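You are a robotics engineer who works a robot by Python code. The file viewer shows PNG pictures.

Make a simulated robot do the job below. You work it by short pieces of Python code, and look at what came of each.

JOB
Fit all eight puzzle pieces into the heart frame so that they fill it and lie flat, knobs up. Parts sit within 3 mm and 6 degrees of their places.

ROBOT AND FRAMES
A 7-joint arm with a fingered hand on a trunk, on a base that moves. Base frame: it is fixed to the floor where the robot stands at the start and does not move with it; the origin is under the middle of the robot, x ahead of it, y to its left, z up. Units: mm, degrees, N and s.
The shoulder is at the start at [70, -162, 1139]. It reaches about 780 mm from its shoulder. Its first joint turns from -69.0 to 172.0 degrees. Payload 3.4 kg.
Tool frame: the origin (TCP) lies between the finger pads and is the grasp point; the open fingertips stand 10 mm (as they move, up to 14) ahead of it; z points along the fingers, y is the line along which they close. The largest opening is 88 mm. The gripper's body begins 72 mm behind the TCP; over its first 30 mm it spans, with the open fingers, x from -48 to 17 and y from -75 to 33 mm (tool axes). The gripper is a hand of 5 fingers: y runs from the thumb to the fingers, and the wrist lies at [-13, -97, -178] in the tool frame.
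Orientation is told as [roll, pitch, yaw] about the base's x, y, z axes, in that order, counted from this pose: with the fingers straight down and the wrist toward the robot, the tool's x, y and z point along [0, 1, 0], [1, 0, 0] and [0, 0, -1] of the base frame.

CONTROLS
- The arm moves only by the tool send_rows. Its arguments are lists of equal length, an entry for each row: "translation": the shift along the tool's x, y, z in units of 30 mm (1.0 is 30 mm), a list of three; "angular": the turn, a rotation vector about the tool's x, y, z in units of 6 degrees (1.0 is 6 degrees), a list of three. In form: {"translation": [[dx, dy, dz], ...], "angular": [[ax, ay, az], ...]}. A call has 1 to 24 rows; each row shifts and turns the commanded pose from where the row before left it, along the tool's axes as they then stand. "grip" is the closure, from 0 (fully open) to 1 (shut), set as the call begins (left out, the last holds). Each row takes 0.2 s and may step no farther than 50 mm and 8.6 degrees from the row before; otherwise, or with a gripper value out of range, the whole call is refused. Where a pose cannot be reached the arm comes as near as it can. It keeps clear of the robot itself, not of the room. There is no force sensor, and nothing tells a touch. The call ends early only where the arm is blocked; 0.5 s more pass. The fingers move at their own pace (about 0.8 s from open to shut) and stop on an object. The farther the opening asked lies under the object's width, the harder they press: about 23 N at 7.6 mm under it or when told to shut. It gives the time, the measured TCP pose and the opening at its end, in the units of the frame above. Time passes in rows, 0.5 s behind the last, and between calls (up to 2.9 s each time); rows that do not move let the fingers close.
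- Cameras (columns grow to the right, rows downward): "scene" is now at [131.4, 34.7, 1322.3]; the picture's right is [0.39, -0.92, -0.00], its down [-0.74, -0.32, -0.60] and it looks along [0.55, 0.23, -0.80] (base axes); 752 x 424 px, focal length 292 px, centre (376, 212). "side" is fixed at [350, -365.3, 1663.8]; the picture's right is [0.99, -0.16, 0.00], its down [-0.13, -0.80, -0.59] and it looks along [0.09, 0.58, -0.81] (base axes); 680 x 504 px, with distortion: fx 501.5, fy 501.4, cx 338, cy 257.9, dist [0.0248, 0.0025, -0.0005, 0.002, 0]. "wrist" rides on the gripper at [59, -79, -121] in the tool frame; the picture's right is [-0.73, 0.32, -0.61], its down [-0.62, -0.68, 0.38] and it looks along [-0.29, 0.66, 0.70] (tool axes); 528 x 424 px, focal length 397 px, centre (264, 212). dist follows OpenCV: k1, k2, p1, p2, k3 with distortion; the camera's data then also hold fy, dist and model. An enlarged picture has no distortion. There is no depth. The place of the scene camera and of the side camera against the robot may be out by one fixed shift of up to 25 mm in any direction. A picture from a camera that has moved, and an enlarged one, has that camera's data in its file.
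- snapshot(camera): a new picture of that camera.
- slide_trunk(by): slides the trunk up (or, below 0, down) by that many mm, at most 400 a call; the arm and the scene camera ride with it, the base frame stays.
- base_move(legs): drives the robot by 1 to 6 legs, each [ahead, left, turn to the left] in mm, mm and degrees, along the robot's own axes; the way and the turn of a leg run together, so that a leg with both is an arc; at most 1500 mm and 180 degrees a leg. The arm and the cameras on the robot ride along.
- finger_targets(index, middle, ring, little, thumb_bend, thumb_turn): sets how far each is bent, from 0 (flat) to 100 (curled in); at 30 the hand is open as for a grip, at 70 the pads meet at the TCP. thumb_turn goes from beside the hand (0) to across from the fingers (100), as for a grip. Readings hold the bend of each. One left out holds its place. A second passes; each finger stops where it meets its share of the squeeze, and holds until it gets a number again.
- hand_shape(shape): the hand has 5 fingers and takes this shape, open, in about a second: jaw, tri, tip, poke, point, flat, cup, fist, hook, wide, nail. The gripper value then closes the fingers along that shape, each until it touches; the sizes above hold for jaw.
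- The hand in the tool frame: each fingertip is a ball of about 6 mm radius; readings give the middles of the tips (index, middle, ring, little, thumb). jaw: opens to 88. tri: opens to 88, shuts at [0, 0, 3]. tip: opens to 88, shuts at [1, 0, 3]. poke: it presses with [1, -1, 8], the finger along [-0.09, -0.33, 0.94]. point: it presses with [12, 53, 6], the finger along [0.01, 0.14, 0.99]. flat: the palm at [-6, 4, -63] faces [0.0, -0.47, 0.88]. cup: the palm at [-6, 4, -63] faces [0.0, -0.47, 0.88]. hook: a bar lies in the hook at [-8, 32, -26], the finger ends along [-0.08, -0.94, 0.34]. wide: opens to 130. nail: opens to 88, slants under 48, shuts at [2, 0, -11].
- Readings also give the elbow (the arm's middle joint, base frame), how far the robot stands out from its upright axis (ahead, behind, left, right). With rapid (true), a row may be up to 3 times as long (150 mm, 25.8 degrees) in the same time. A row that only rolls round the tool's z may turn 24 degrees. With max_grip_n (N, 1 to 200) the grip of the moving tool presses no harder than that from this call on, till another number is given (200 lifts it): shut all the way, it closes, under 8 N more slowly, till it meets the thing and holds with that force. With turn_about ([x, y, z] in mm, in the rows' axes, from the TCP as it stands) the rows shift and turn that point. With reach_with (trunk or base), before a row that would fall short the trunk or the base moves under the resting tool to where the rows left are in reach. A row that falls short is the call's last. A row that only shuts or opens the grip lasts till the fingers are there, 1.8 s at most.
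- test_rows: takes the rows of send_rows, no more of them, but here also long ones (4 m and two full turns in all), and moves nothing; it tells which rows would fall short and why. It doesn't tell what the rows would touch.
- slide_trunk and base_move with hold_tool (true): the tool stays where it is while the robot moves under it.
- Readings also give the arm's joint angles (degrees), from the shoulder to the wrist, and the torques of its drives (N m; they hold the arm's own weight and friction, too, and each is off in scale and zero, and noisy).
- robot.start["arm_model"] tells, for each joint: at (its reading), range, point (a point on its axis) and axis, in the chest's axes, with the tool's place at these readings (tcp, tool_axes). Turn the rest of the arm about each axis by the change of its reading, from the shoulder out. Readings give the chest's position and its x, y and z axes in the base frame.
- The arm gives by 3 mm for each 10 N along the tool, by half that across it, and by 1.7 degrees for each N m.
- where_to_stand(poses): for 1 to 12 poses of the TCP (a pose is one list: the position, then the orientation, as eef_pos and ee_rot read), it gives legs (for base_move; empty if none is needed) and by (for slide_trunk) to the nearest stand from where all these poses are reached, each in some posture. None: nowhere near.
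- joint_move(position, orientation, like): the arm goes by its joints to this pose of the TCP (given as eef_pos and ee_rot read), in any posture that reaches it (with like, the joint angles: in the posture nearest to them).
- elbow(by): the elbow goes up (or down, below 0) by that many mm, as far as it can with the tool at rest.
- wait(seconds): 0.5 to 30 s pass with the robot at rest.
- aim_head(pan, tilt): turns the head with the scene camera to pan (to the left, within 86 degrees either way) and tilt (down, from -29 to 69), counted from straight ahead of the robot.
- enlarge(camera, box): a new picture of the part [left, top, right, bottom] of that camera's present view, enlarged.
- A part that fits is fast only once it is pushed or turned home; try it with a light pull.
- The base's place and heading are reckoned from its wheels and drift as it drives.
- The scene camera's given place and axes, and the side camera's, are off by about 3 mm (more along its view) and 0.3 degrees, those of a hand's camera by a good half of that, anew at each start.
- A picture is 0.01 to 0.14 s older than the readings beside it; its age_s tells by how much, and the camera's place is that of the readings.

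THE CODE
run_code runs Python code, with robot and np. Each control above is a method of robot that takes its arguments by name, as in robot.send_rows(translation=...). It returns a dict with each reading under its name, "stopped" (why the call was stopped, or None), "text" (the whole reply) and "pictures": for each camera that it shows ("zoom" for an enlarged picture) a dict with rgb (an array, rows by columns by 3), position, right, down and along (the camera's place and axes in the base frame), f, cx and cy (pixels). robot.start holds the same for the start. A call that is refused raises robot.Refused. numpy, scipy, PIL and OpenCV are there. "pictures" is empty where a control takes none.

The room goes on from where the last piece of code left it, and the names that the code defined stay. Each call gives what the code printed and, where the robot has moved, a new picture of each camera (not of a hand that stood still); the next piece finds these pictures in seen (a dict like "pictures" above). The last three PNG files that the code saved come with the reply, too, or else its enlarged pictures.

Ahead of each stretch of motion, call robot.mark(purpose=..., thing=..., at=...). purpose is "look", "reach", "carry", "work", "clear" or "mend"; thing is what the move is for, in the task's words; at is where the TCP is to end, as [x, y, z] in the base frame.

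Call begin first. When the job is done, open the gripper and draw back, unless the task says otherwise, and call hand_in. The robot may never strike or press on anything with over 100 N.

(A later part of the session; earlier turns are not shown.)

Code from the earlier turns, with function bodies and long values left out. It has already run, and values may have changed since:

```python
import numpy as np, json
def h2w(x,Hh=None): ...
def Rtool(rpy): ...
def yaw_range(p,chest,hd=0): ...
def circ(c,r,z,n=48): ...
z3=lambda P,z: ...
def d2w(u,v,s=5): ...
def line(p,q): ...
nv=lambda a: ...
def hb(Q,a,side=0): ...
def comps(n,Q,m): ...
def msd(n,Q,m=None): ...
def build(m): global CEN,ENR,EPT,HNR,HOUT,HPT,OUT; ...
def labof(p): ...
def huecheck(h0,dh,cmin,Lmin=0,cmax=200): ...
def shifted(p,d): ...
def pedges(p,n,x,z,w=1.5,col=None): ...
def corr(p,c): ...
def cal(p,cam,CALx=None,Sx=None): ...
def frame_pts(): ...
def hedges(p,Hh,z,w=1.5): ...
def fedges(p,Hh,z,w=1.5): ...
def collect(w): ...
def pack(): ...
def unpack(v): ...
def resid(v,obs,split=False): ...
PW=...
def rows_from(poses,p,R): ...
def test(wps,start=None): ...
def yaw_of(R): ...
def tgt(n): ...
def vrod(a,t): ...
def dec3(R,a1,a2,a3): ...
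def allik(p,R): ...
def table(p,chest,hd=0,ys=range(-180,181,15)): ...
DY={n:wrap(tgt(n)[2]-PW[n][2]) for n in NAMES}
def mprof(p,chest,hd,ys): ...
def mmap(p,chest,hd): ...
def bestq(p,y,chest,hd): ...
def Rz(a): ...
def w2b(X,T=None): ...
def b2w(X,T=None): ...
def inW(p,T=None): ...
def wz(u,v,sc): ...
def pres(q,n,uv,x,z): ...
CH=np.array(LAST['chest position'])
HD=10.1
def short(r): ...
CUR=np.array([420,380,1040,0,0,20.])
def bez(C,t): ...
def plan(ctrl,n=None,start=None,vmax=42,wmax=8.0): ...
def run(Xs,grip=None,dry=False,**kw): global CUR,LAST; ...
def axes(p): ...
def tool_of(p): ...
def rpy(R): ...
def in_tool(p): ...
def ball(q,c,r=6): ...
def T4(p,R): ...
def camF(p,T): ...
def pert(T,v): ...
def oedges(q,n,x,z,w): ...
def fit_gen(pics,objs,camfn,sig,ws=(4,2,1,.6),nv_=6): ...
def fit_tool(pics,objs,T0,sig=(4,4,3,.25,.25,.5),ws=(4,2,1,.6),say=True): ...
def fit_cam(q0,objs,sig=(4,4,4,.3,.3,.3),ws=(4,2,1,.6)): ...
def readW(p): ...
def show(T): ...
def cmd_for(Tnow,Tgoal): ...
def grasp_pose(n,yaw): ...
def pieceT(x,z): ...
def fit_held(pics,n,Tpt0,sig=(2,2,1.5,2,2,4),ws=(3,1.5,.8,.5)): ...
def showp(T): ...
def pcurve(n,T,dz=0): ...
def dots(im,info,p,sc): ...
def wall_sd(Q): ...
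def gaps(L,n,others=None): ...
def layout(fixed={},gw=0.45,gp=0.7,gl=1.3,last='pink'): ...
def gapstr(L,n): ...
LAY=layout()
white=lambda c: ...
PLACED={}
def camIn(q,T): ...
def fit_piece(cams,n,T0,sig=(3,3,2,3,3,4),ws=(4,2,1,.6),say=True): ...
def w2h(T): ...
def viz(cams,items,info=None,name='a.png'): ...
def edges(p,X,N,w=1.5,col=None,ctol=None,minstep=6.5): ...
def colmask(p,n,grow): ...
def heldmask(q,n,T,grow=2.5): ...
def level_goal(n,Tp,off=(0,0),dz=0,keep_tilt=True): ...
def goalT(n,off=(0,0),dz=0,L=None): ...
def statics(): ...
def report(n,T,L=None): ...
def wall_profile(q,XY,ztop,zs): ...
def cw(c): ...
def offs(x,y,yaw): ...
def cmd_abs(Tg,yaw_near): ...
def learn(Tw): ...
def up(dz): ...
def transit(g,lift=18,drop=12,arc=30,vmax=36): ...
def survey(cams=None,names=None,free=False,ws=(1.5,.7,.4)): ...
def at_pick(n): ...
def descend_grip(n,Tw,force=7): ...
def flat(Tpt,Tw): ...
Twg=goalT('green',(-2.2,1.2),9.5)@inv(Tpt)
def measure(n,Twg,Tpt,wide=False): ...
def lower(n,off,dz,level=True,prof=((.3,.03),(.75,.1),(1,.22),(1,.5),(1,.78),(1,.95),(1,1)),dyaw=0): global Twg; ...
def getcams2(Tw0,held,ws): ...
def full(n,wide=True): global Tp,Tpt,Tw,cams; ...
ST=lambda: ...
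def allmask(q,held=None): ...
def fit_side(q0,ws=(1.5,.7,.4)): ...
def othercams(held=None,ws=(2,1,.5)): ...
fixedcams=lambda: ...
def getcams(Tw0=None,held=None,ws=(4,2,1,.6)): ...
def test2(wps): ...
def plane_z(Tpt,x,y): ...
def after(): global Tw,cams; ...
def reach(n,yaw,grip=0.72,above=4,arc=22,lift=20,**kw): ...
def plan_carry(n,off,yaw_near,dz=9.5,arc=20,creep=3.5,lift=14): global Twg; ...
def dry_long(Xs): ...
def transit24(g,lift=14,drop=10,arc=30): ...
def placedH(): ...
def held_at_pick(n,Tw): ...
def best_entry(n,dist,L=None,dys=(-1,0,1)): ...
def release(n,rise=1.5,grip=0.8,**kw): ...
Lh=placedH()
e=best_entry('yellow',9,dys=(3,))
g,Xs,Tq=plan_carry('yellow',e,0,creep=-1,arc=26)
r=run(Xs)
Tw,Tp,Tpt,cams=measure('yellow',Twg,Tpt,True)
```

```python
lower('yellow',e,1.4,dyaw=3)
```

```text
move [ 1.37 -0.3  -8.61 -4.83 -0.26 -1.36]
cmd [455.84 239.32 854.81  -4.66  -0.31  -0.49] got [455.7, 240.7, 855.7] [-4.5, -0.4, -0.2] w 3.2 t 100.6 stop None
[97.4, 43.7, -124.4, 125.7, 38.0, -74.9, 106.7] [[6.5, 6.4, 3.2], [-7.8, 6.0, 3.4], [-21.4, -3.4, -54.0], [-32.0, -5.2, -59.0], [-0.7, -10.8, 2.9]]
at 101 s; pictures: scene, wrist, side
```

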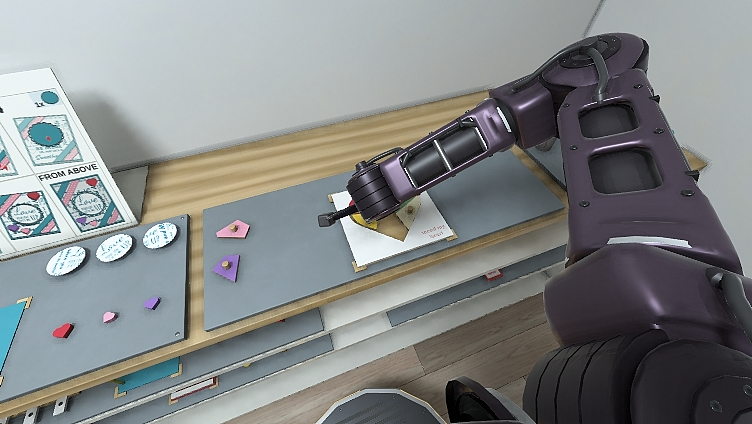

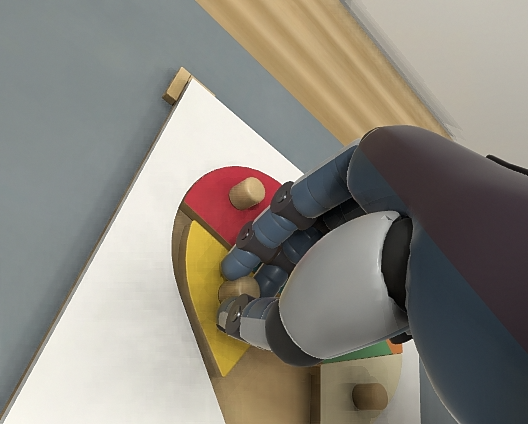

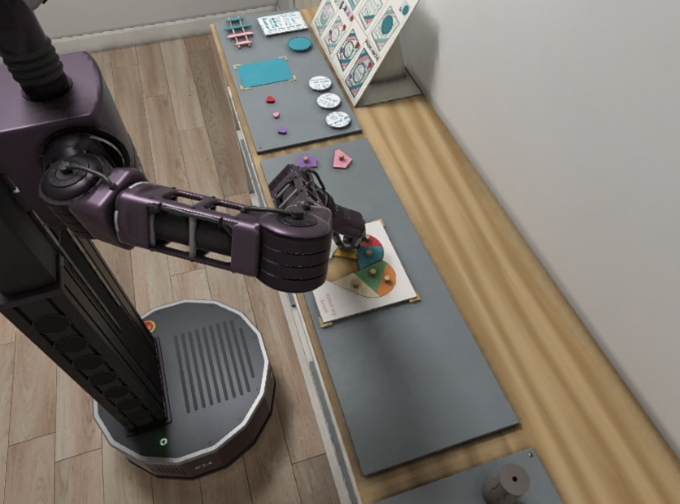

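```python
full('yellow',False)
```

```text
wrist 215 / 217 mad 0.06 sd [0.18 0.03 0.22 0.06 0.07 0.03] vs plan [-0.14 -0.3   0.64] vs read rot [ 0.02  0.17 -0.04]
  scene 243 / 243 mad 0.07 moved [-0.51 -0.15 -0.1 ]
  side: frame shift [-0.01  0.1   0.03] sd [0.04 0.04 0.04] 222 / 223 mad 0.04
 piece pts [93, 93, 89, 31] inl 306 mad 0.08 sd [0.06 0.05 0.08 0.31 0.16 0.19]
 yellow off target [-5.71 -7.47  3.7 ] tilt [-0.17 -0.19] above seat 1.87..2.14 gaps wall 1.93 blue 2.13
 slip in hand [-0.04 -0.01  0.06  0.17  0.35 -0.34]
 vision-cmd [ 2.11  1.37 -0.77  0.03  0.07  0.17]
orange moved [0.46 0.35 0.72] pts [166] inl 127 mad 0.32 sd [0.09 0.13 0.19]
green moved [ 0.03  0.09 -0.12] pts [14, 50, 191] inl 247 mad 0.12 sd [0.03 0.04 0.08]
red moved [ 0.13  0.1  -0.4 ] pts [33, 73, 20, 79] inl 170 mad 0.19 sd [0.03 0.06 0.13]
blue moved [-0.02 -0.11 -0.13] pts [134] inl 112 mad 0.15 sd [0.06 0.08 0.18]
cream moved [-0.23  0.22 -0.01] pts [81, 71] inl 132 mad 0.11 sd [0.09 0.07 0.08]
 orange off target [ 0.48 -0.09  1.24] tilt [-0. -0.] above seat -0.00..0.00 gaps wall -0.15 green -0.10 cream 1.10
 green off target [-0.15 -1.27  0.45] tilt [-0. -0.] above seat -0.00..-0.00 gaps wall 1.61 orange -0.11 blue 1.13 cream -0.01
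 red off target [-0.66  1.23  2.62] tilt [0. 0.] above seat -0.00..0.00 gaps wall 0.01 blue -0.06
 blue off target [-0.55  1.46  4.05] tilt [-0. -0.] above seat -0.00..0.00 gaps wall 2.00 green 1.31 red -0.05
 cream off target [ 0.07 -0.13  0.45] tilt [ 0. -0.] above seat -0.00..0.00 gaps wall 0.01 orange 1.07 green -0.01
 yellow off target [-5.71 -7.47  3.7 ] tilt [-0.17 -0.19] above seat 1.87..2.14 gaps wall 1.93 blue 2.17
at 101 s; pictures: a.png
```

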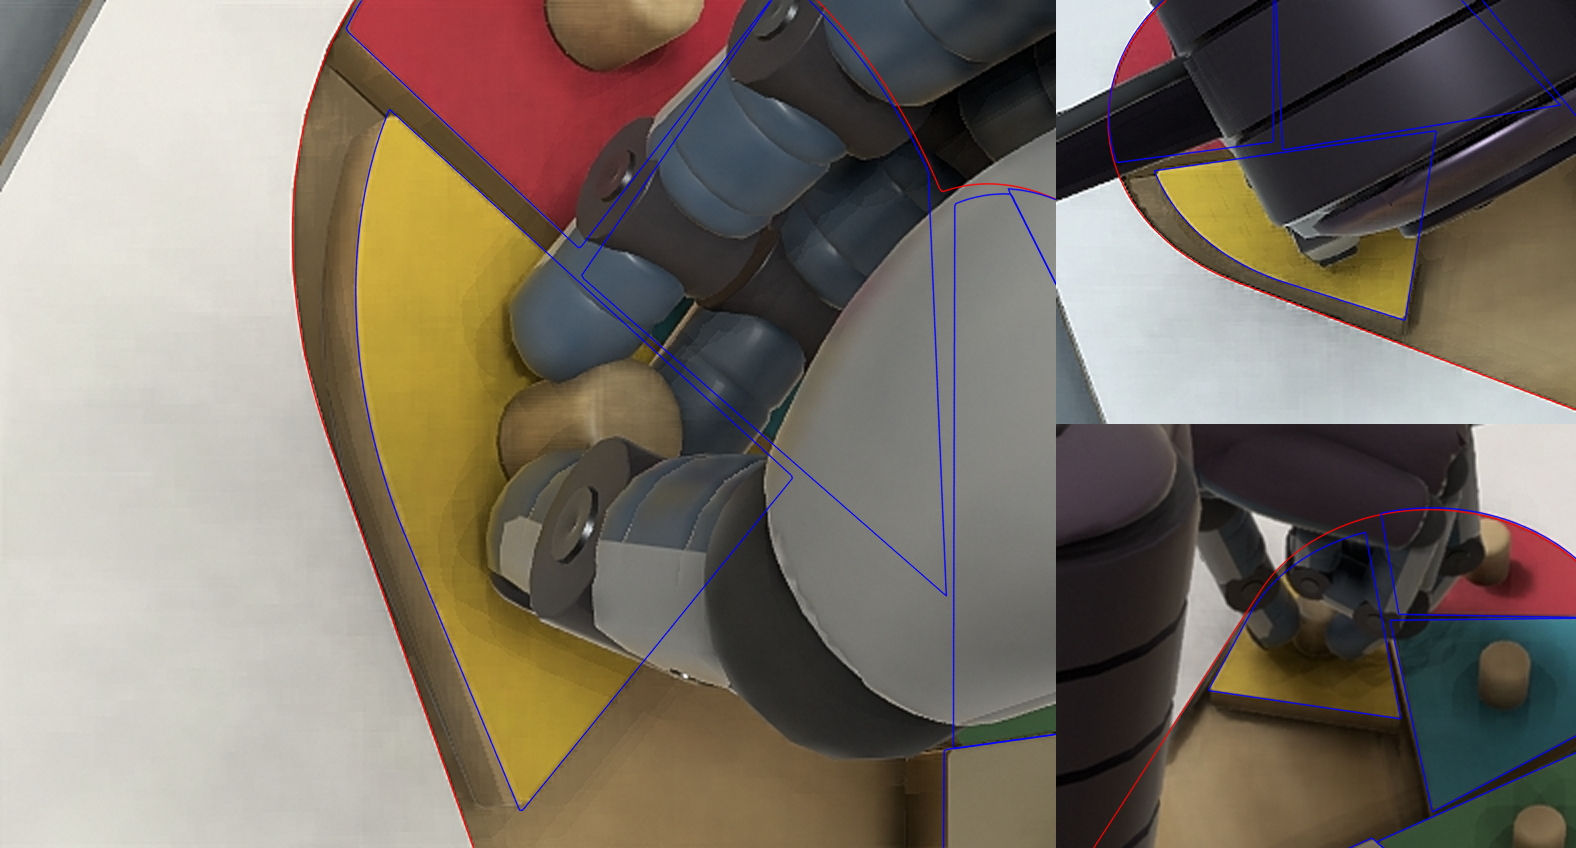

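```python
lower('yellow',(0.7,0.1),0.55,level=False,prof=((.2,.2),(.45,.45),(.66,.65),(.82,.8),(.93,.92),(1,1),(1,1)))
```

```text
move [ 5.19  8.35 -1.44  0.    0.   -3.7 ]
cmd [461.03 247.67 853.37  -4.66  -0.31  -4.19] got [460.8, 248.1, 853.5] [-4.5, -0.5, -4.2] w 4.8 t 102.2 stop None
[96.1, 41.0, -122.9, 123.3, 39.9, -77.4, 109.8] [[6.5, 6.4, 3.2], [-7.8, 6.0, 3.4], [-21.4, -3.4, -54.0], [-31.2, -5.3, -57.8], [0.1, -10.7, 1.4]]
at 102 s; pictures: scene, wrist, side
```

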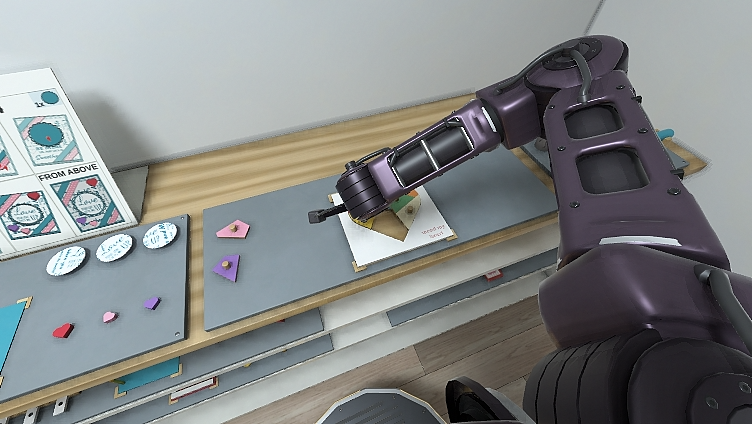

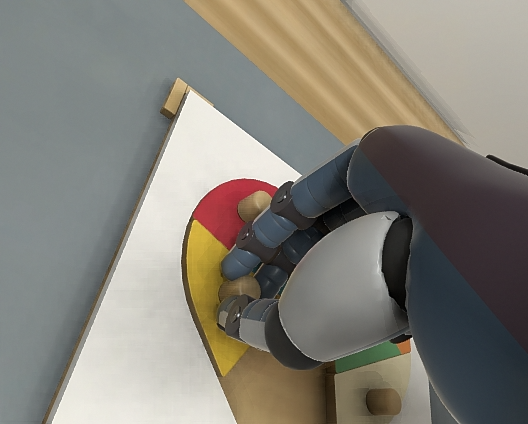

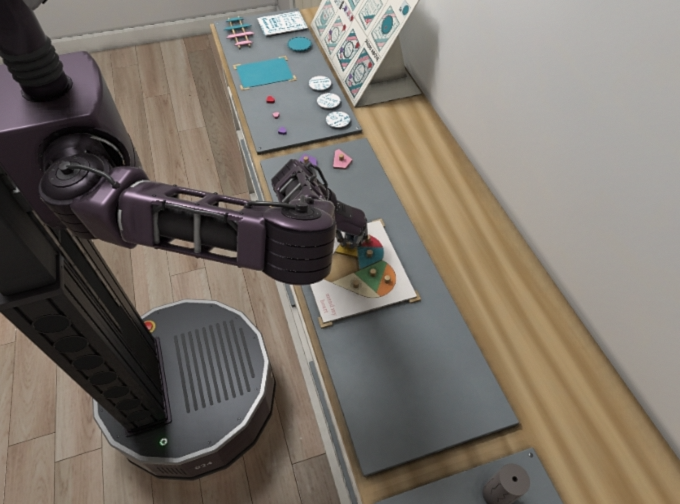

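```python
for n in('red','blue'): PLACED[n]=h2w((w2h(pieceT(PLACED[n],0))+LAY[n])/2)
full('yellow',True); print(showp(Tpt),plane_z(Tpt,0,-16))
```

```text
wrist 153 / 156 mad 0.05 sd [0.24 0.08 0.35 0.09 0.12 0.05] vs plan [ 0.57 -0.79 -1.18] vs read rot [-0.07 -0.07 -0.02]
  scene 229 / 230 mad 0.06 moved [-0.56 -0.37 -0.01]
  side: frame shift [0.01 0.1  0.01] sd [0.04 0.04 0.04] 210 / 211 mad 0.03
 piece pts [93, 93, 59, 33] inl 278 mad 0.13 sd [0.08 0.07 0.1  0.38 0.17 0.24]
 yellow off target [ 1.04 -0.45 -1.04] tilt [ 0.46 -0.79] above seat -0.52..0.30 gaps wall 1.16 red -1.81 blue -1.49
 slip in hand [ 0.23 -0.21 -0.64  0.76 -0.84  0.84]
 vision-cmd [ 2.68  0.58 -1.95  0.03 -0.16  0.03]
orange moved [-0.65 -0.59 -0.63] pts [36, 166] inl 154 mad 0.30 sd [0.07 0.1  0.12]
green moved [-0.03 -0.06  0.17] pts [7, 102, 191] inl 287 mad 0.15 sd [0.03 0.04 0.08]
red moved [ 1.05 -0.23 -2.72] pts [28, 79, 78] inl 169 mad 0.21 sd [0.03 0.04 0.13]
blue moved [ 0.75 -0.32 -1.77] pts [5, 107] inl 112 mad 0.08 sd [0.08 0.08 0.18]
cream moved [ 0.15 -0.1  -0.04] pts [89, 80] inl 152 mad 0.22 sd [0.09 0.07 0.06]
 orange off target [-0.26 -0.57  0.61] tilt [-0. -0.] above seat -0.00..0.00 gaps wall -0.26 green 0.12 cream 0.12
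 green off target [-0.19 -1.32  0.62] tilt [ 0. -0.] above seat 0.00..0.00 gaps wall 1.66 orange 0.12 blue 2.21 cream -0.24
 red off target [ 0.68  0.22 -1.41] tilt [-0.  0.] above seat -0.00..-0.00 gaps wall -0.24 blue -0.21
 blue off target [0.42 0.3  0.26] tilt [-0. -0.] above seat 0.00..0.00 gaps wall 0.16 green 2.22 red -0.17
 cream off target [ 0.2  -0.25  0.41] tilt [ 0. -0.] above seat -0.00..0.00 gaps wall 0.05 orange 0.12 green -0.24
 yellow off target [ 1.04 -0.45 -1.04] tilt [ 0.46 -0.79] above seat -0.52..0.30 gaps wall 1.16 red 0.04 blue -0.06
[   1.02   -1.85   10.69 -174.53    0.14   78.18] 10.542716011828904
at 102 s; pictures: a.png
```

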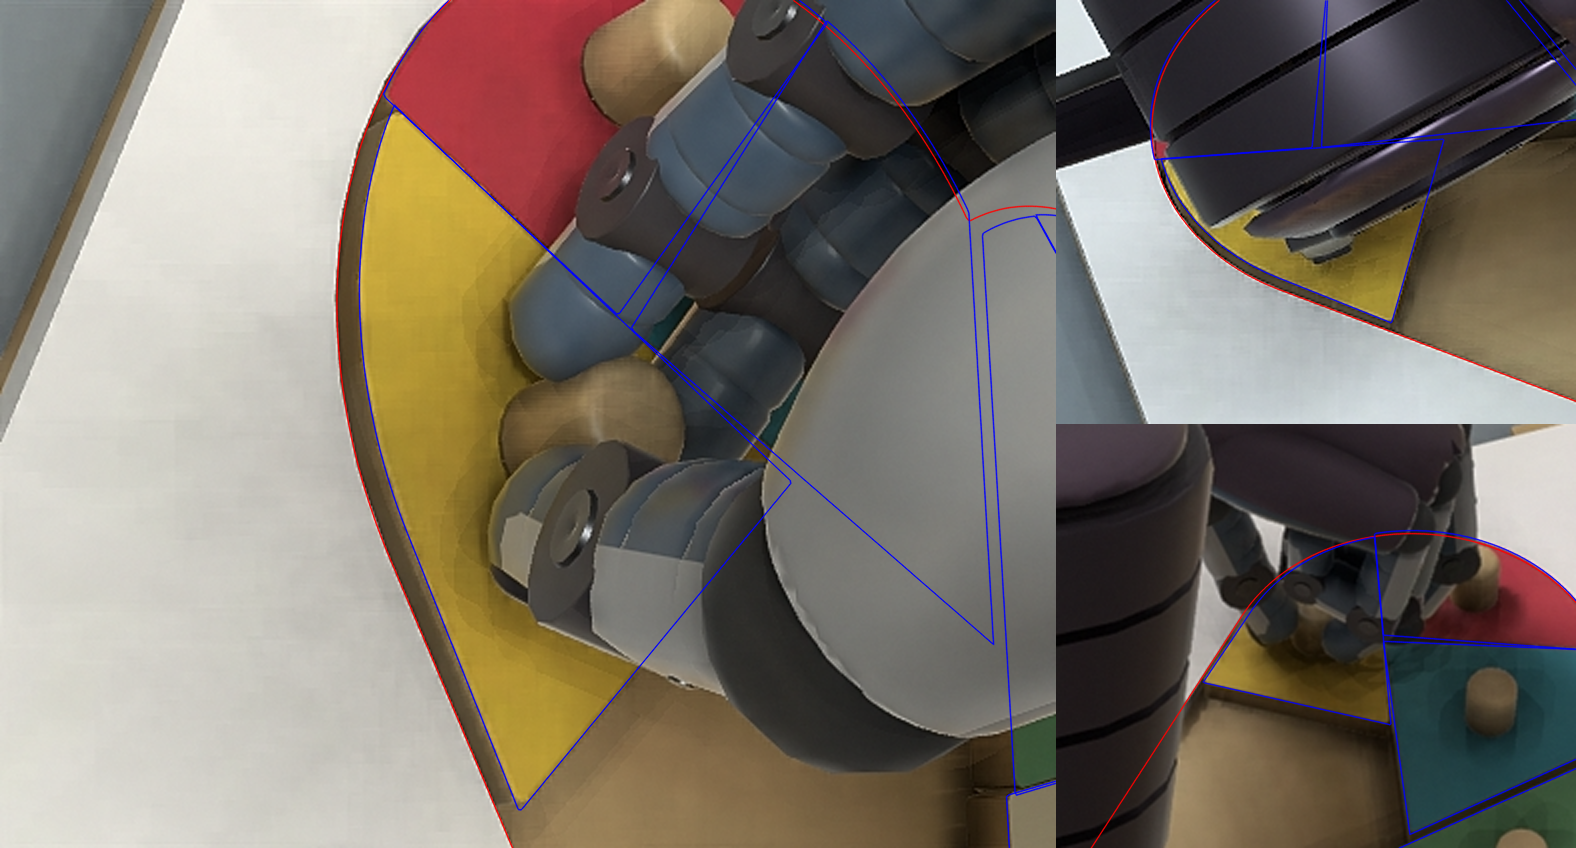

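```python
lower('yellow',(0.9,0.45),0.45,level=False,prof=((.5,1),(1,1)),dyaw=-0.1)
```

```text
move [-0.27  0.9   0.47  0.    0.    0.94]
cmd [460.76 248.58 853.84  -4.66  -0.31  -3.24] got [461.7, 248.1, 854.8] [-4.4, -0.3, -3.3] w 4.8 t 102.8 stop None
[96.3, 41.2, -122.9, 123.4, 39.8, -76.8, 109.0] [[6.5, 6.4, 3.2], [-7.8, 6.0, 3.4], [-21.4, -3.4, -54.0], [-31.2, -5.3, -57.8], [-0.1, -9.8, 2.2]]
at 103 s; pictures: scene, wrist, side
```

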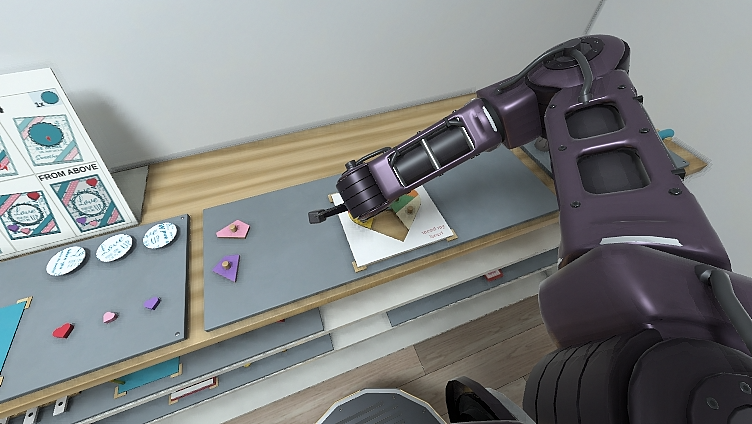

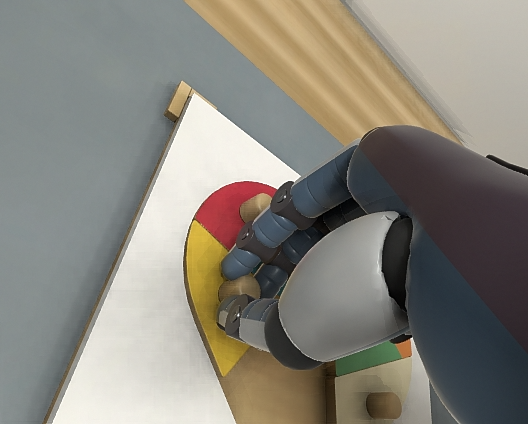

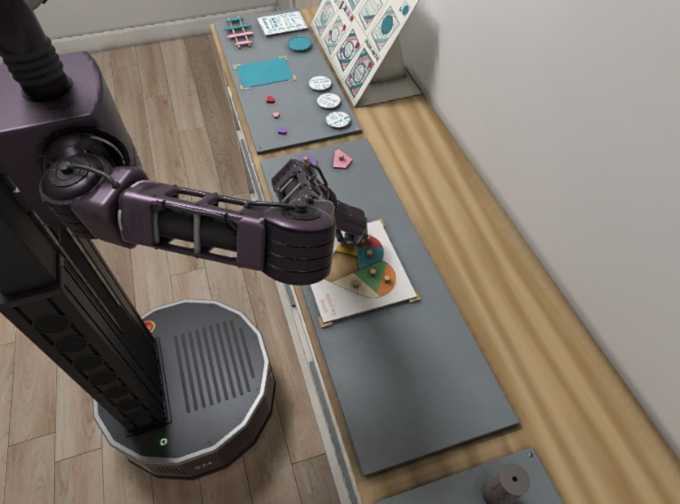

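```python
Tw,Tp,Tpt,cams=measure('yellow',Twg,Tpt); print(showp(Tpt),plane_z(Tpt,0,-16))
```

```text
wrist 152 / 155 mad 0.05 sd [0.25 0.08 0.37 0.09 0.13 0.05] vs plan [0.15 0.29 0.26] vs read rot [-0.07 -0.   -0.02]
  scene 230 / 230 mad 0.07 moved [-0.49 -0.31  0.04]
  side: frame shift [0.01 0.1  0.01] sd [0.04 0.04 0.04] 205 / 206 mad 0.03
 piece pts [93, 93, 79, 34] inl 296 mad 0.13 sd [0.06 0.06 0.08 0.31 0.16 0.19]
 yellow off target [ 0.99  0.72 -0.98] tilt [ 2.02 -0.63] above seat -0.24..1.47 gaps wall -0.03 red 0.39 blue 0.30
 slip in hand [-0.02 -0.07  0.17 -0.06 -1.49  0.61]
 vision-cmd [ 2.83  0.87 -1.69  0.13 -0.01 -0.12]
[   1.     -1.93   10.86 -174.59   -1.35   78.79] 10.367219524510437
at 103 s; pictures: a.png
```

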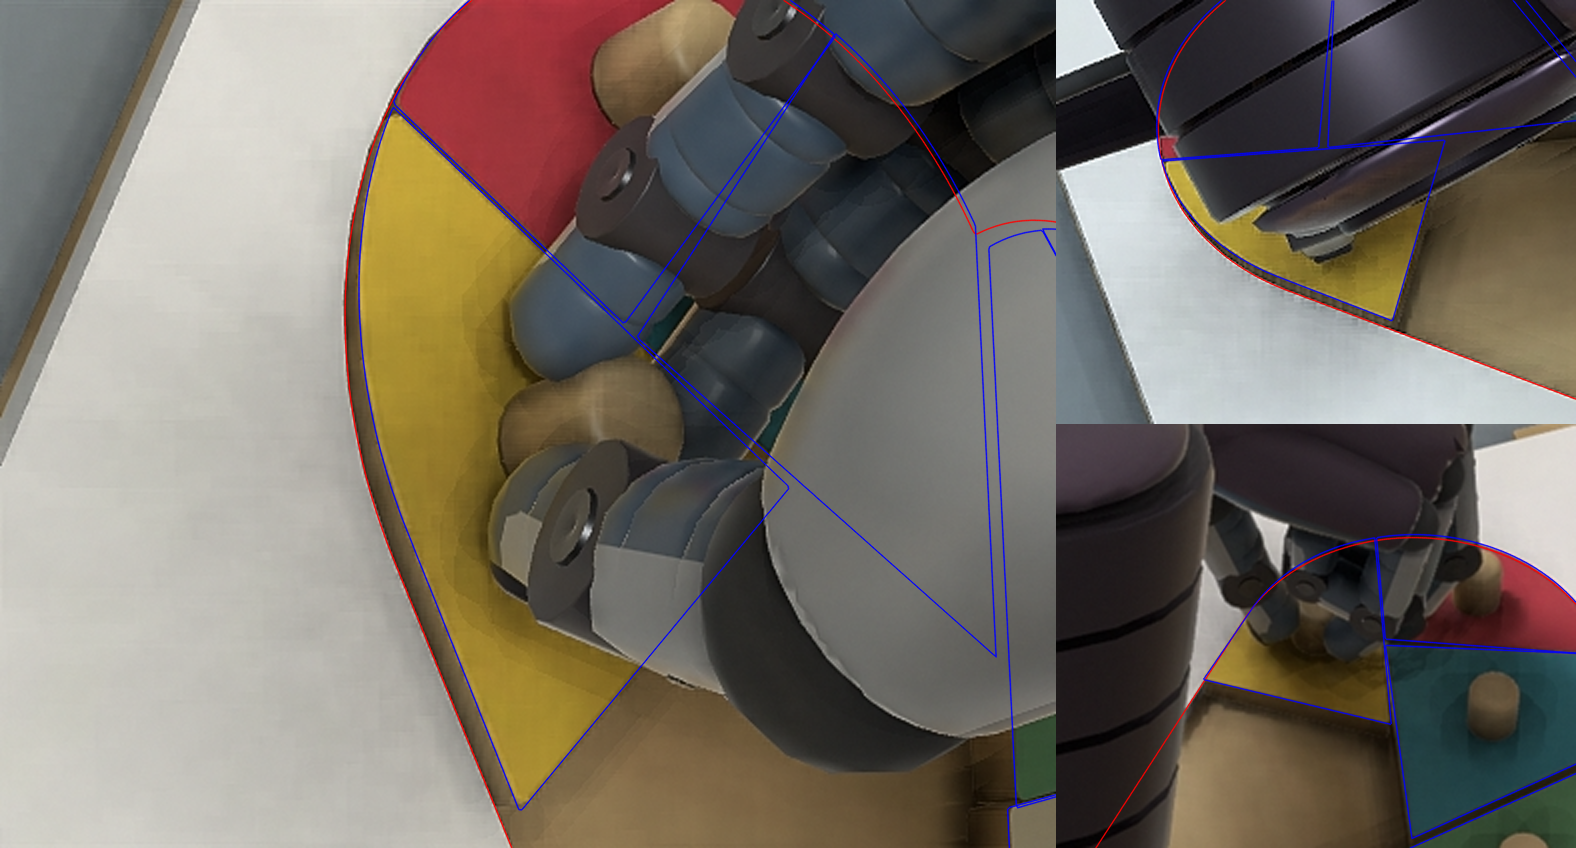

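```python
PLACED['yellow']=np.r_[Tp[:2,3],showp(Tp)[5]]
release('yellow',max_grip_n=200,grip=0.78)
```

```text
cmd [460.76 248.58 855.34  -4.66  -0.31  -3.24] got [461.6, 248.6, 856.6] [-4.4, -0.3, -3.3] w 20.2 t 104.2 stop None
[[6.1, 16.3, 2.5], [-8.0, 15.3, 3.1], [-21.0, -6.7, -46.5], [-31.2, -7.1, -52.0], [0.0, -17.6, 1.9]]
at 104 s; pictures: scene, wrist, side
```

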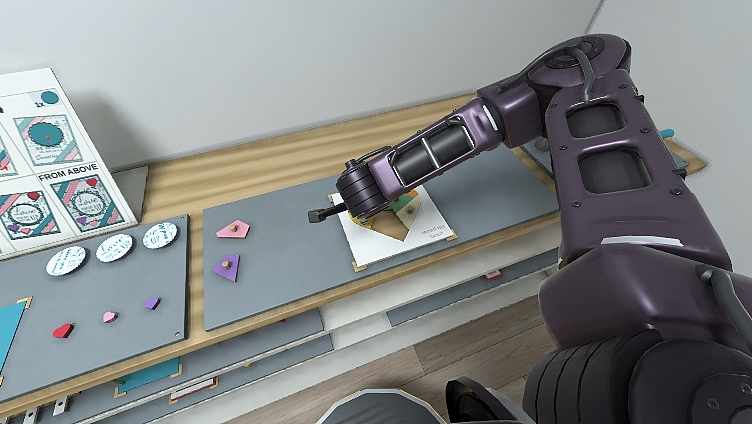

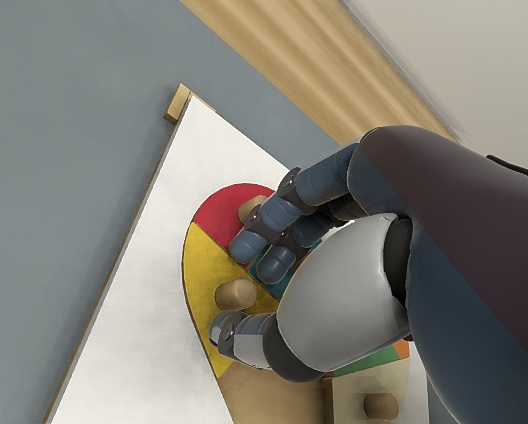

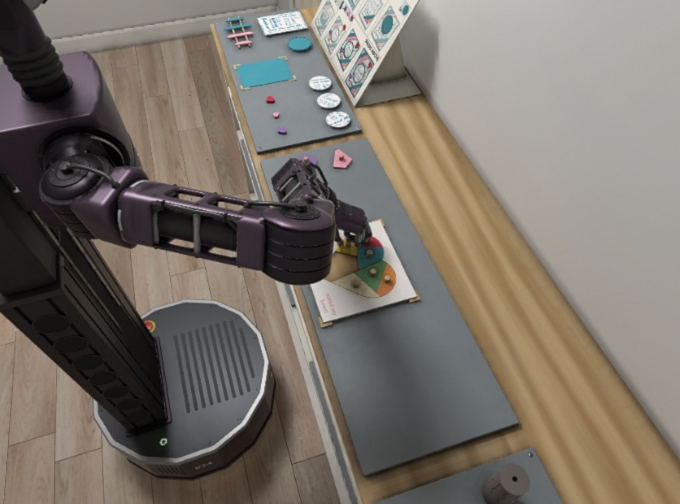

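```python
after()
Lh=placedH(); Lh['purple']=LAY['purple']; Lh['pink']=LAY['pink']; print('pink',gapstr(Lh,'pink'),'| purple',gapstr(Lh,'purple'))
for n,ys in(('purple',(110,120,130,140,150)),):
  t=w2b([*tgt(n)[:2],850]); a=w2b([*PW[n][:2],847])
  for y in ys:
    d=DY[n]
    print(n,y,round(y+d),bestq([*a[:2],850],y,CH,HD)[0].round(),bestq([*t[:2],853],y+d,CH,HD)[0].round(),test2([(*CUR[:2],885,CUR[5]),(*a[:2],885,y),(*a[:2],849,y),(*a[:2],880,y),(*t[:2],885,y+d),(*t[:2],850,y+d)]))
```

```text
wrist 148 / 152 mad 0.04 sd [0.26 0.08 0.4  0.1  0.14 0.05] vs plan [0.07 0.35 0.16] vs read rot [-0.01 -0.04 -0.08]
  scene 232 / 232 mad 0.06 moved [-0.45 -0.32 -0.01]
  side: frame shift [0.01 0.1  0.01] sd [0.04 0.04 0.04] 209 / 211 mad 0.03
orange moved [ 0.01  0.03 -0.01] pts [41, 166] inl 159 mad 0.29 sd [0.07 0.1  0.12]
green moved [ 0.   -0.    0.01] pts [6, 107, 191] inl 291 mad 0.18 sd [0.03 0.04 0.08]
red moved [ 0.06 -0.05 -0.08] pts [30, 70, 5, 70] inl 145 mad 0.24 sd [0.04 0.04 0.13]
blue moved [ 0.06  0.04 -0.18] pts [18, 4, 9, 105] inl 136 mad 0.21 sd [0.05 0.06 0.15]
cream moved [ 0.02 -0.01  0.02] pts [89, 83] inl 153 mad 0.26 sd [0.09 0.07 0.06]
yellow moved [-0.22  0.1  -0.28] pts [114, 95, 70, 33] inl 297 mad 0.16 sd [0.03 0.03 0.06]
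 orange off target [-0.25 -0.55  0.6 ] tilt [-0. -0.] above seat -0.00..0.00 gaps wall -0.23 green 0.10 cream 0.11
 green off target [-0.19 -1.33  0.63] tilt [ 0. -0.] above seat 0.00..0.00 gaps wall 1.66 orange 0.10 blue 2.35 cream -0.24
 red off target [ 0.73  0.16 -1.49] tilt [-0.  0.] above seat -0.00..-0.00 gaps wall -0.22 blue -0.26 yellow 0.65
 blue off target [0.48 0.33 0.08] tilt [-0. -0.] above seat -0.00..-0.00 gaps wall 0.06 green 2.35 red -0.22 yellow 0.65
 cream off target [ 0.22 -0.26  0.43] tilt [ 0. -0.] above seat -0.00..0.00 gaps wall 0.04 orange 0.11 green -0.25
 yellow off target [ 0.79  0.86 -1.26] tilt [ 0. -0.] above seat -0.00..-0.00 gaps wall -0.05 red 0.65 blue 0.63
pink wall 0.96 green 2.69 blue 1.57 cream 1.42 yellow 1.90 purple 1.30 | purple wall 0.45 cream 1.78 pink 1.30
purple 110 -13 35.0 6.0 every row is in reach
purple 120 -3 31.0 8.0 every row is in reach
purple 130 7 26.0 9.0 every row is in reach
purple 140 17 19.0 10.0 every row is in reach
purple 150 27 12.0 12.0 every row is in reach
at 104 s; pictures: scene, wrist, side, a.png
```

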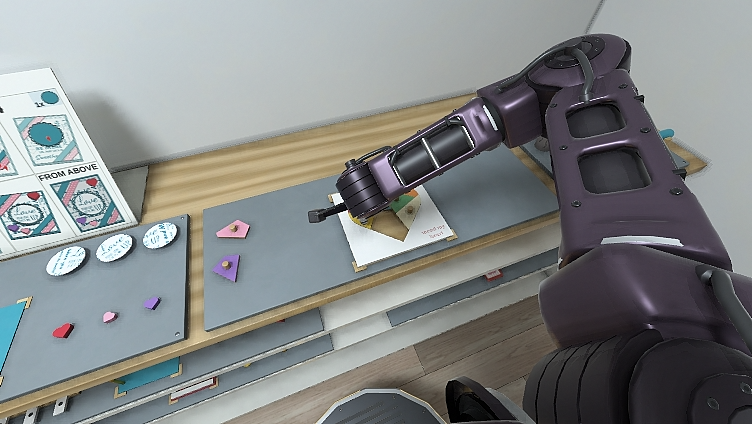

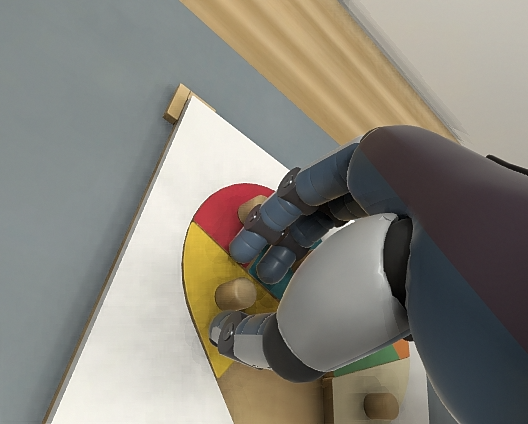

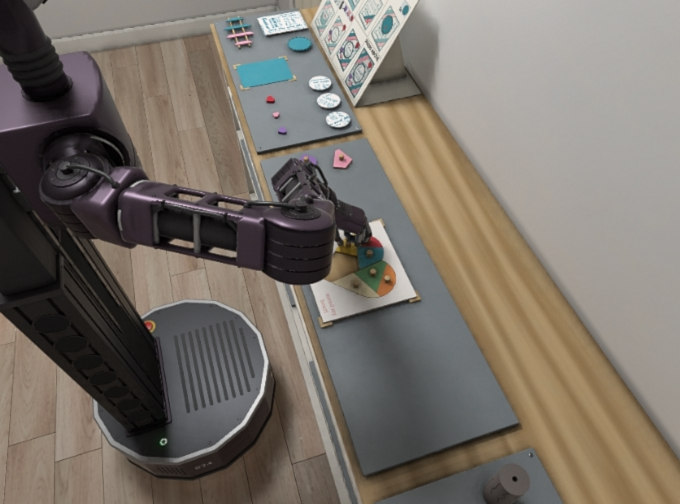

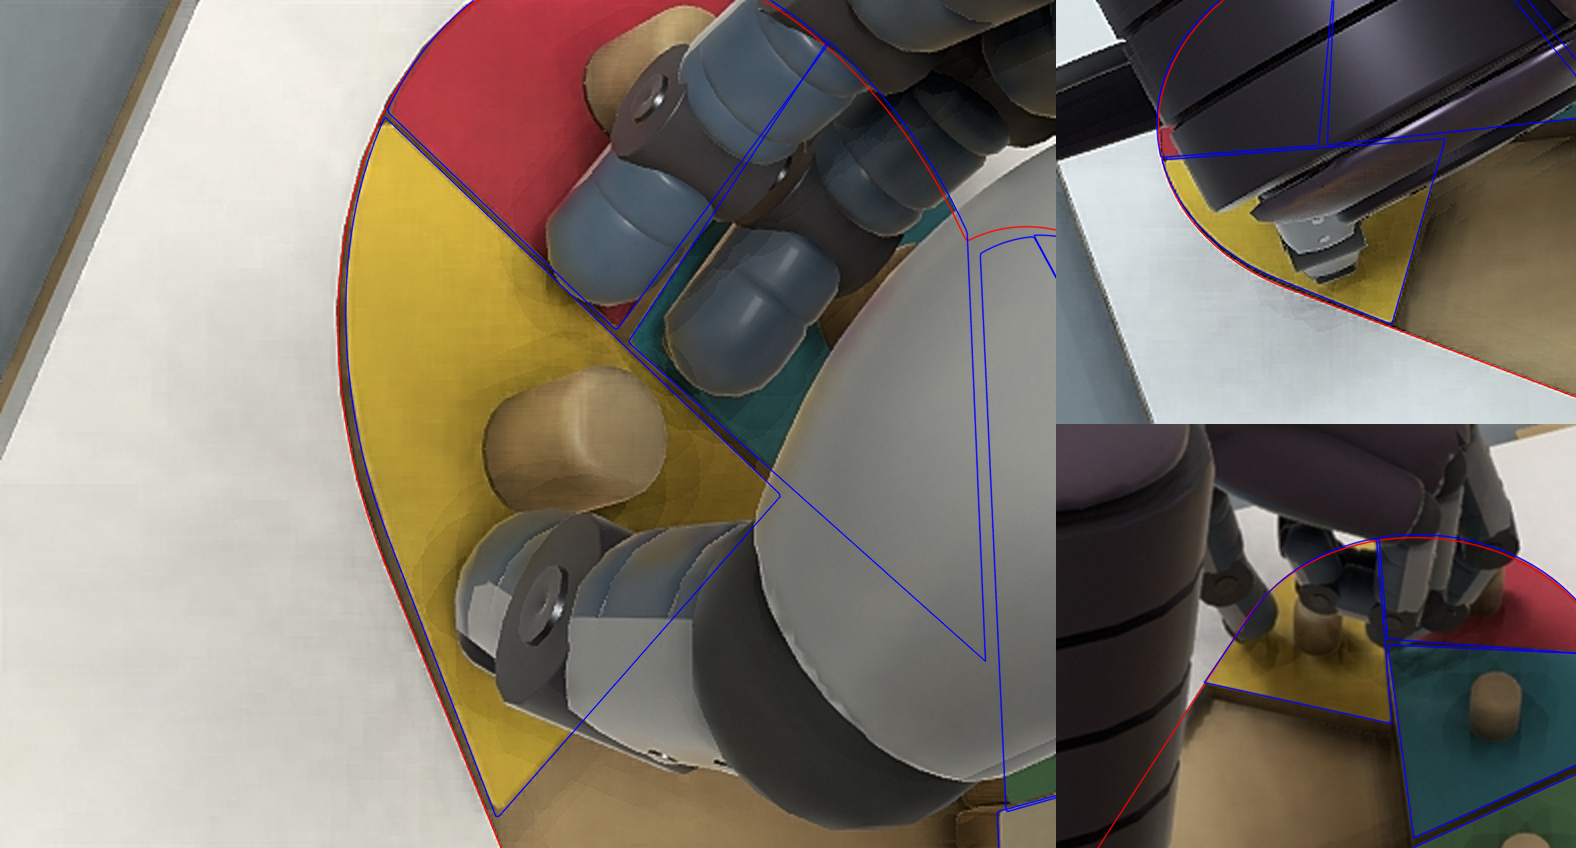

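```python
def need_rapid(Xs):
    T,A=rows_from([(x[:3],Rtool(x[3:])) for x in Xs],CUR[:3],Rtool(CUR[3:])); a=np.linalg.norm(A,axis=1).max()*6; t=np.linalg.norm(T,axis=1).max()*30; print('max step',round(t,1),round(a,2)); return bool(a>8.5 or t>49)
def reach(n,yaw,grip=0.72,above=4,arc=22,lift=20):
    g=cmd_abs(grasp_pose(n,yaw),yaw)+up(above); print(g)
    Xs=transit(g,lift=lift,drop=14,arc=arc)
    if len(Xs)>24: Xs=np.vstack([[CUR+up(lift*.2),CUR+up(lift*.6)],plan([CUR+up(lift+arc),g+up(14+arc),g+up(14)],start=CUR+up(lift*.6),n=19),[g+up(14*f) for f in(.45,.12,0)]])
    print(np.round(Xs[:,[0,1,2,5]]).astype(int).tolist())
    t=run(Xs,dry=True); print(t)
    if 'every row' not in t: return
    robot.mark(purpose='reach',thing=n+' puzzle piece',at=(g[:3]-[0,0,above]).tolist())
    kw={'rapid':True} if need_rapid(Xs) else {}
    r=run(Xs,grip=grip,**kw); print(r['fingertips'],r['joint angles'])
reach('purple',136,arc=32,lift=24)
```

```text
[407.1  511.46 854.07   0.14   0.06 135.88]
[[461, 249, 860, -3], [461, 249, 870, -3], [460, 253, 878, -1], [458, 263, 884, 4], [455, 277, 889, 12], [452, 293, 892, 20], [448, 309, 894, 29], [445, 325, 896, 37], [442, 341, 896, 45], [439, 356, 897, 54], [436, 372, 897, 62], [432, 388, 896, 70], [429, 404, 896, 79], [426, 419, 894, 87], [423, 435, 893, 95], [419, 451, 891, 104], [416, 467, 888, 112], [413, 482, 885, 120], [410, 497, 880, 128], [408, 507, 875, 133], [407, 511, 868, 136], [407, 511, 860, 136], [407, 511, 856, 136], [407, 511, 854, 136]]
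every row is in reach
max step 16.4 8.34
cmd [407.1  511.46 854.07   0.14   0.06 135.88] got [409.1, 511.3, 854.8] [0.0, -0.2, 135.6] w 24.6 t 109.4 stop None
[[6.7, 18.1, 3.2], [-8.1, 18.7, 3.4], [-21.0, -6.7, -46.5], [-31.2, -7.1, -52.0], [-0.3, -18.6, 1.7]] [80.1, 4.1, -97.6, 63.1, 121.8, -65.9, -77.2]
at 109 s; pictures: scene, wrist, side
```

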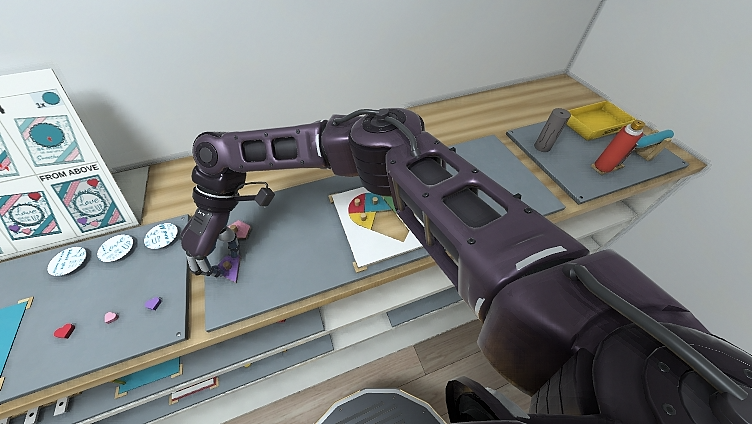

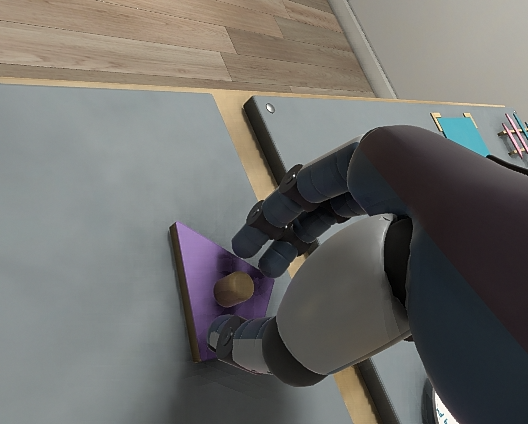

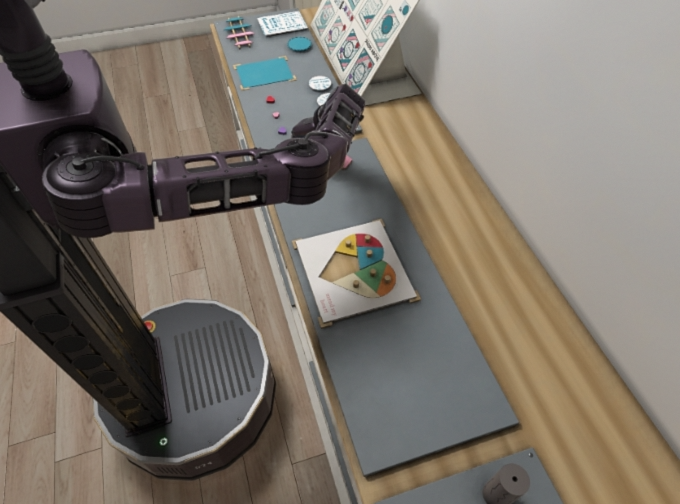

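```python
Tw=at_pick('purple'); learn(Tw)
cs,Ts=survey()
```

```text
fit ['purple', 'frame'] d [ 1.17  0.54 -0.65  0.09  0.01 -0.05] sd [0.06 0.1  0.17 0.12 0.13 0.09] n 122 / 123 mad 0.07
knob foot in tool [ 1.3   0.7  15.15] tool [403.4  517.13 851.91   0.03  -0.28 135.83]
 vision-cmd [ 0.39  3.62 -2.16 -0.11 -0.34 -0.23]
  scene 180 / 180 mad 0.06 moved [-0.46 -0.34 -0.06]
  side: frame shift [0.01 0.12 0.02] sd [0.03 0.03 0.03] 370 / 370 mad 0.06
orange moved [0.33 0.53 0.03] pts [166] inl 137 mad 0.27 sd [0.07 0.13 0.15]
green moved [ 0.02  0.02 -0.03] pts [49, 191] inl 234 mad 0.11 sd [0.04 0.04 0.09]
red moved [-0.36 -0.16  1.01] pts [142, 132] inl 246 mad 0.28 sd [0.06 0.05 0.14]
blue moved [-0.16 -0.03  0.21] pts [161, 169] inl 277 mad 0.30 sd [0.05 0.04 0.12]
cream moved [ 0.12 -0.2  -0.2 ] pts [141] inl 141 mad 0.22 sd [0.08 0.07 0.16]
yellow moved [-0.06 -0.15 -0.08] pts [148, 155] inl 300 mad 0.08 sd [0.03 0.04 0.1 ]
 orange off target [ 0.16 -0.08  0.63] tilt [-0. -0.] above seat -0.00..0.00 gaps wall 0.17 green 0.12 cream 0.82
 green off target [-0.17 -1.31  0.6 ] tilt [-0. -0.] above seat 0.00..0.00 gaps wall 1.64 orange 0.12 blue 2.22 cream -0.28
 red off target [ 0.35  0.05 -0.48] tilt [-0. -0.] above seat 0.00..0.00 gaps wall 0.17 blue 0.02 yellow -0.01
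 blue off target [0.32 0.32 0.29] tilt [-0. -0.] above seat 0.00..0.00 gaps wall 0.27 green 2.24 red 0.02 yellow 0.46
 cream off target [ 0.31 -0.47  0.23] tilt [0. 0.] above seat -0.00..0.00 gaps wall 0.08 orange 0.82 green -0.28
 yellow off target [ 0.7   0.72 -1.33] tilt [-0. -0.] above seat 0.00..0.00 gaps wall 0.10 red -0.03 blue 0.43
at 109 s; pictures: b.png
```

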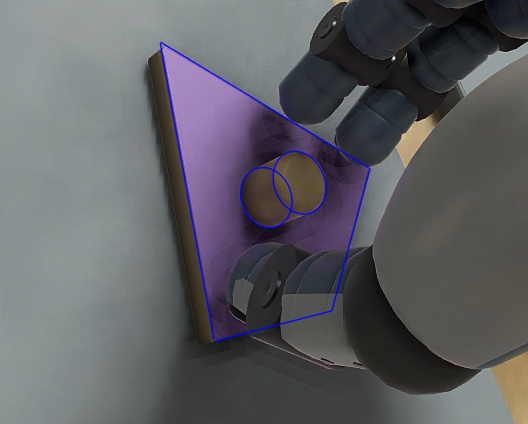

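```python
Tw=descend_grip('purple',Tw,force=7)
```

```text
corr [-1.14 -0.57 -3.35 -0.    0.    0.  ]
cmd [405.96 510.89 850.72   0.14   0.06 135.88] got [405.9, 511.5, 851.2] [0.0, -0.1, 135.6] w 24.6 t 110.2 stop None
 fit ['purple', 'frame'] d [-0.69  0.7   0.31  0.04 -0.   -0.01] sd [0.06 0.11 0.18 0.12 0.13 0.1 ] n 102 / 103 mad 0.05
knob foot in tool [ 0.13 -0.69 12.11]
cmd [405.96 510.89 850.72   0.14   0.06 135.88] got [406.1, 511.0, 851.0] [0.0, -0.2, 135.6] w 2.7 t 111.8 stop None
[[8.6, 5.7, 3.8], [-7.2, 8.2, 3.1], [-21.4, -6.4, -49.7], [-29.7, -7.7, -53.9], [0.0, -9.4, 1.8]]
at 112 s; pictures: scene, wrist, side, 564_zoom.png, 565_zoom.png
```

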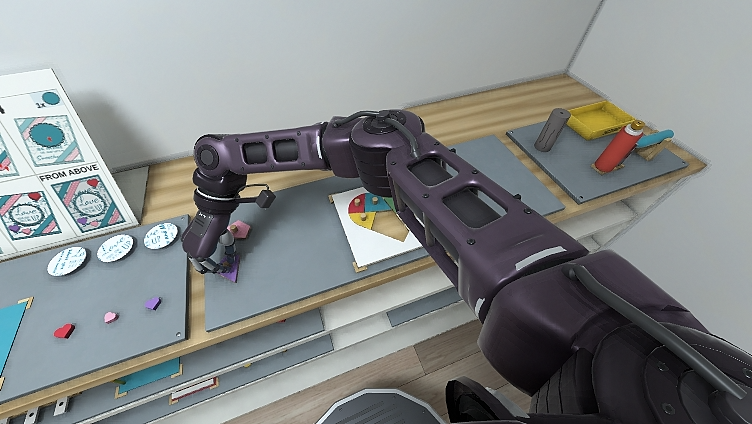

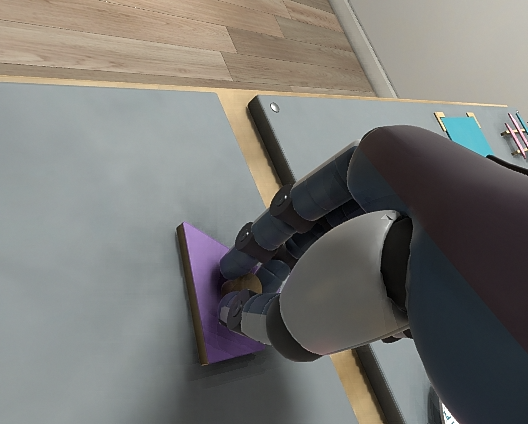

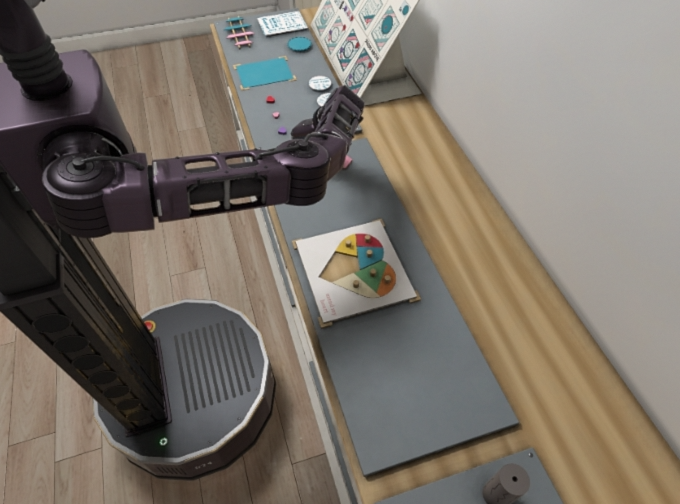

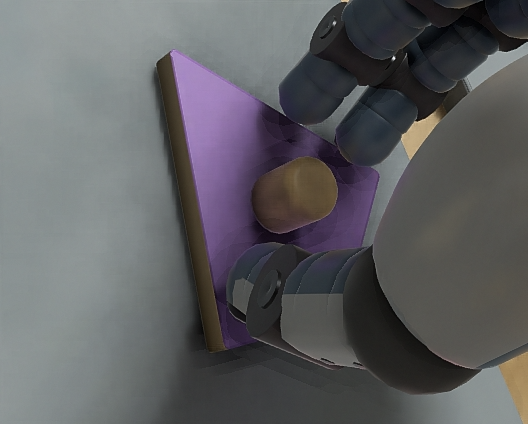

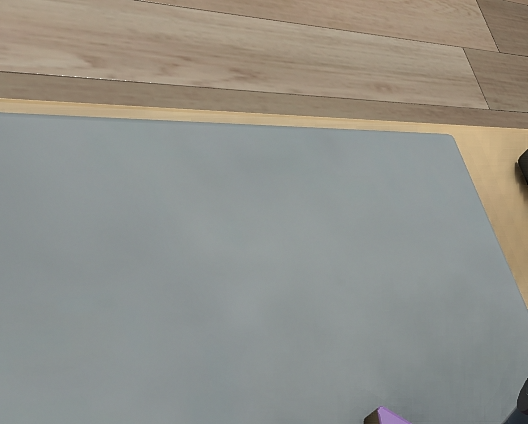

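```python
Tpt=held_at_pick('purple',Tw); print(showp(Tpt))
e=best_entry('purple',5,dys=(0,))
g,Xs,Tq=plan_carry('purple',e,15,creep=2,arc=30); print(dry_long(Xs), need_rapid(Xs))
```

```text
held [-0.19 -0.06  1.48  1.28  2.32 -0.73] [99, 107] inl 136 mad 0.24 sd [0.03 0.08 0.1  0.27 0.22 0.14]
[   0.31   -0.58   10.62 -178.76   -2.61   94.69]
entry (np.float64(2.6656249908718954), array([4.76, 1.55]), 0) wall 2.78 cream 2.67
[419.92 192.68 862.35  -1.4   -2.55  11.4 ]
25 [[406, 511, 854, 136], [406, 511, 858, 136], [406, 506, 866, 134], [407, 494, 872, 129], [407, 476, 877, 122], [408, 457, 881, 115], [409, 438, 884, 107], [410, 419, 886, 100], [411, 400, 888, 92], [412, 381, 889, 85], [413, 362, 890, 77], [413, 342, 891, 70], [414, 323, 891, 63], [415, 304, 891, 55], [416, 285, 890, 48], [417, 266, 890, 40], [418, 247, 888, 33], [418, 228, 886, 25], [419, 210, 883, 18], [420, 198, 879, 13], [420, 193, 872, 11], [420, 193, 868, 11], [420, 193, 865, 11], [420, 193, 863, 11], [420, 193, 862, 11]]
max step 19.5 7.48
every row is in reach False
at 112 s; pictures: scene, wrist, side, b.png
```

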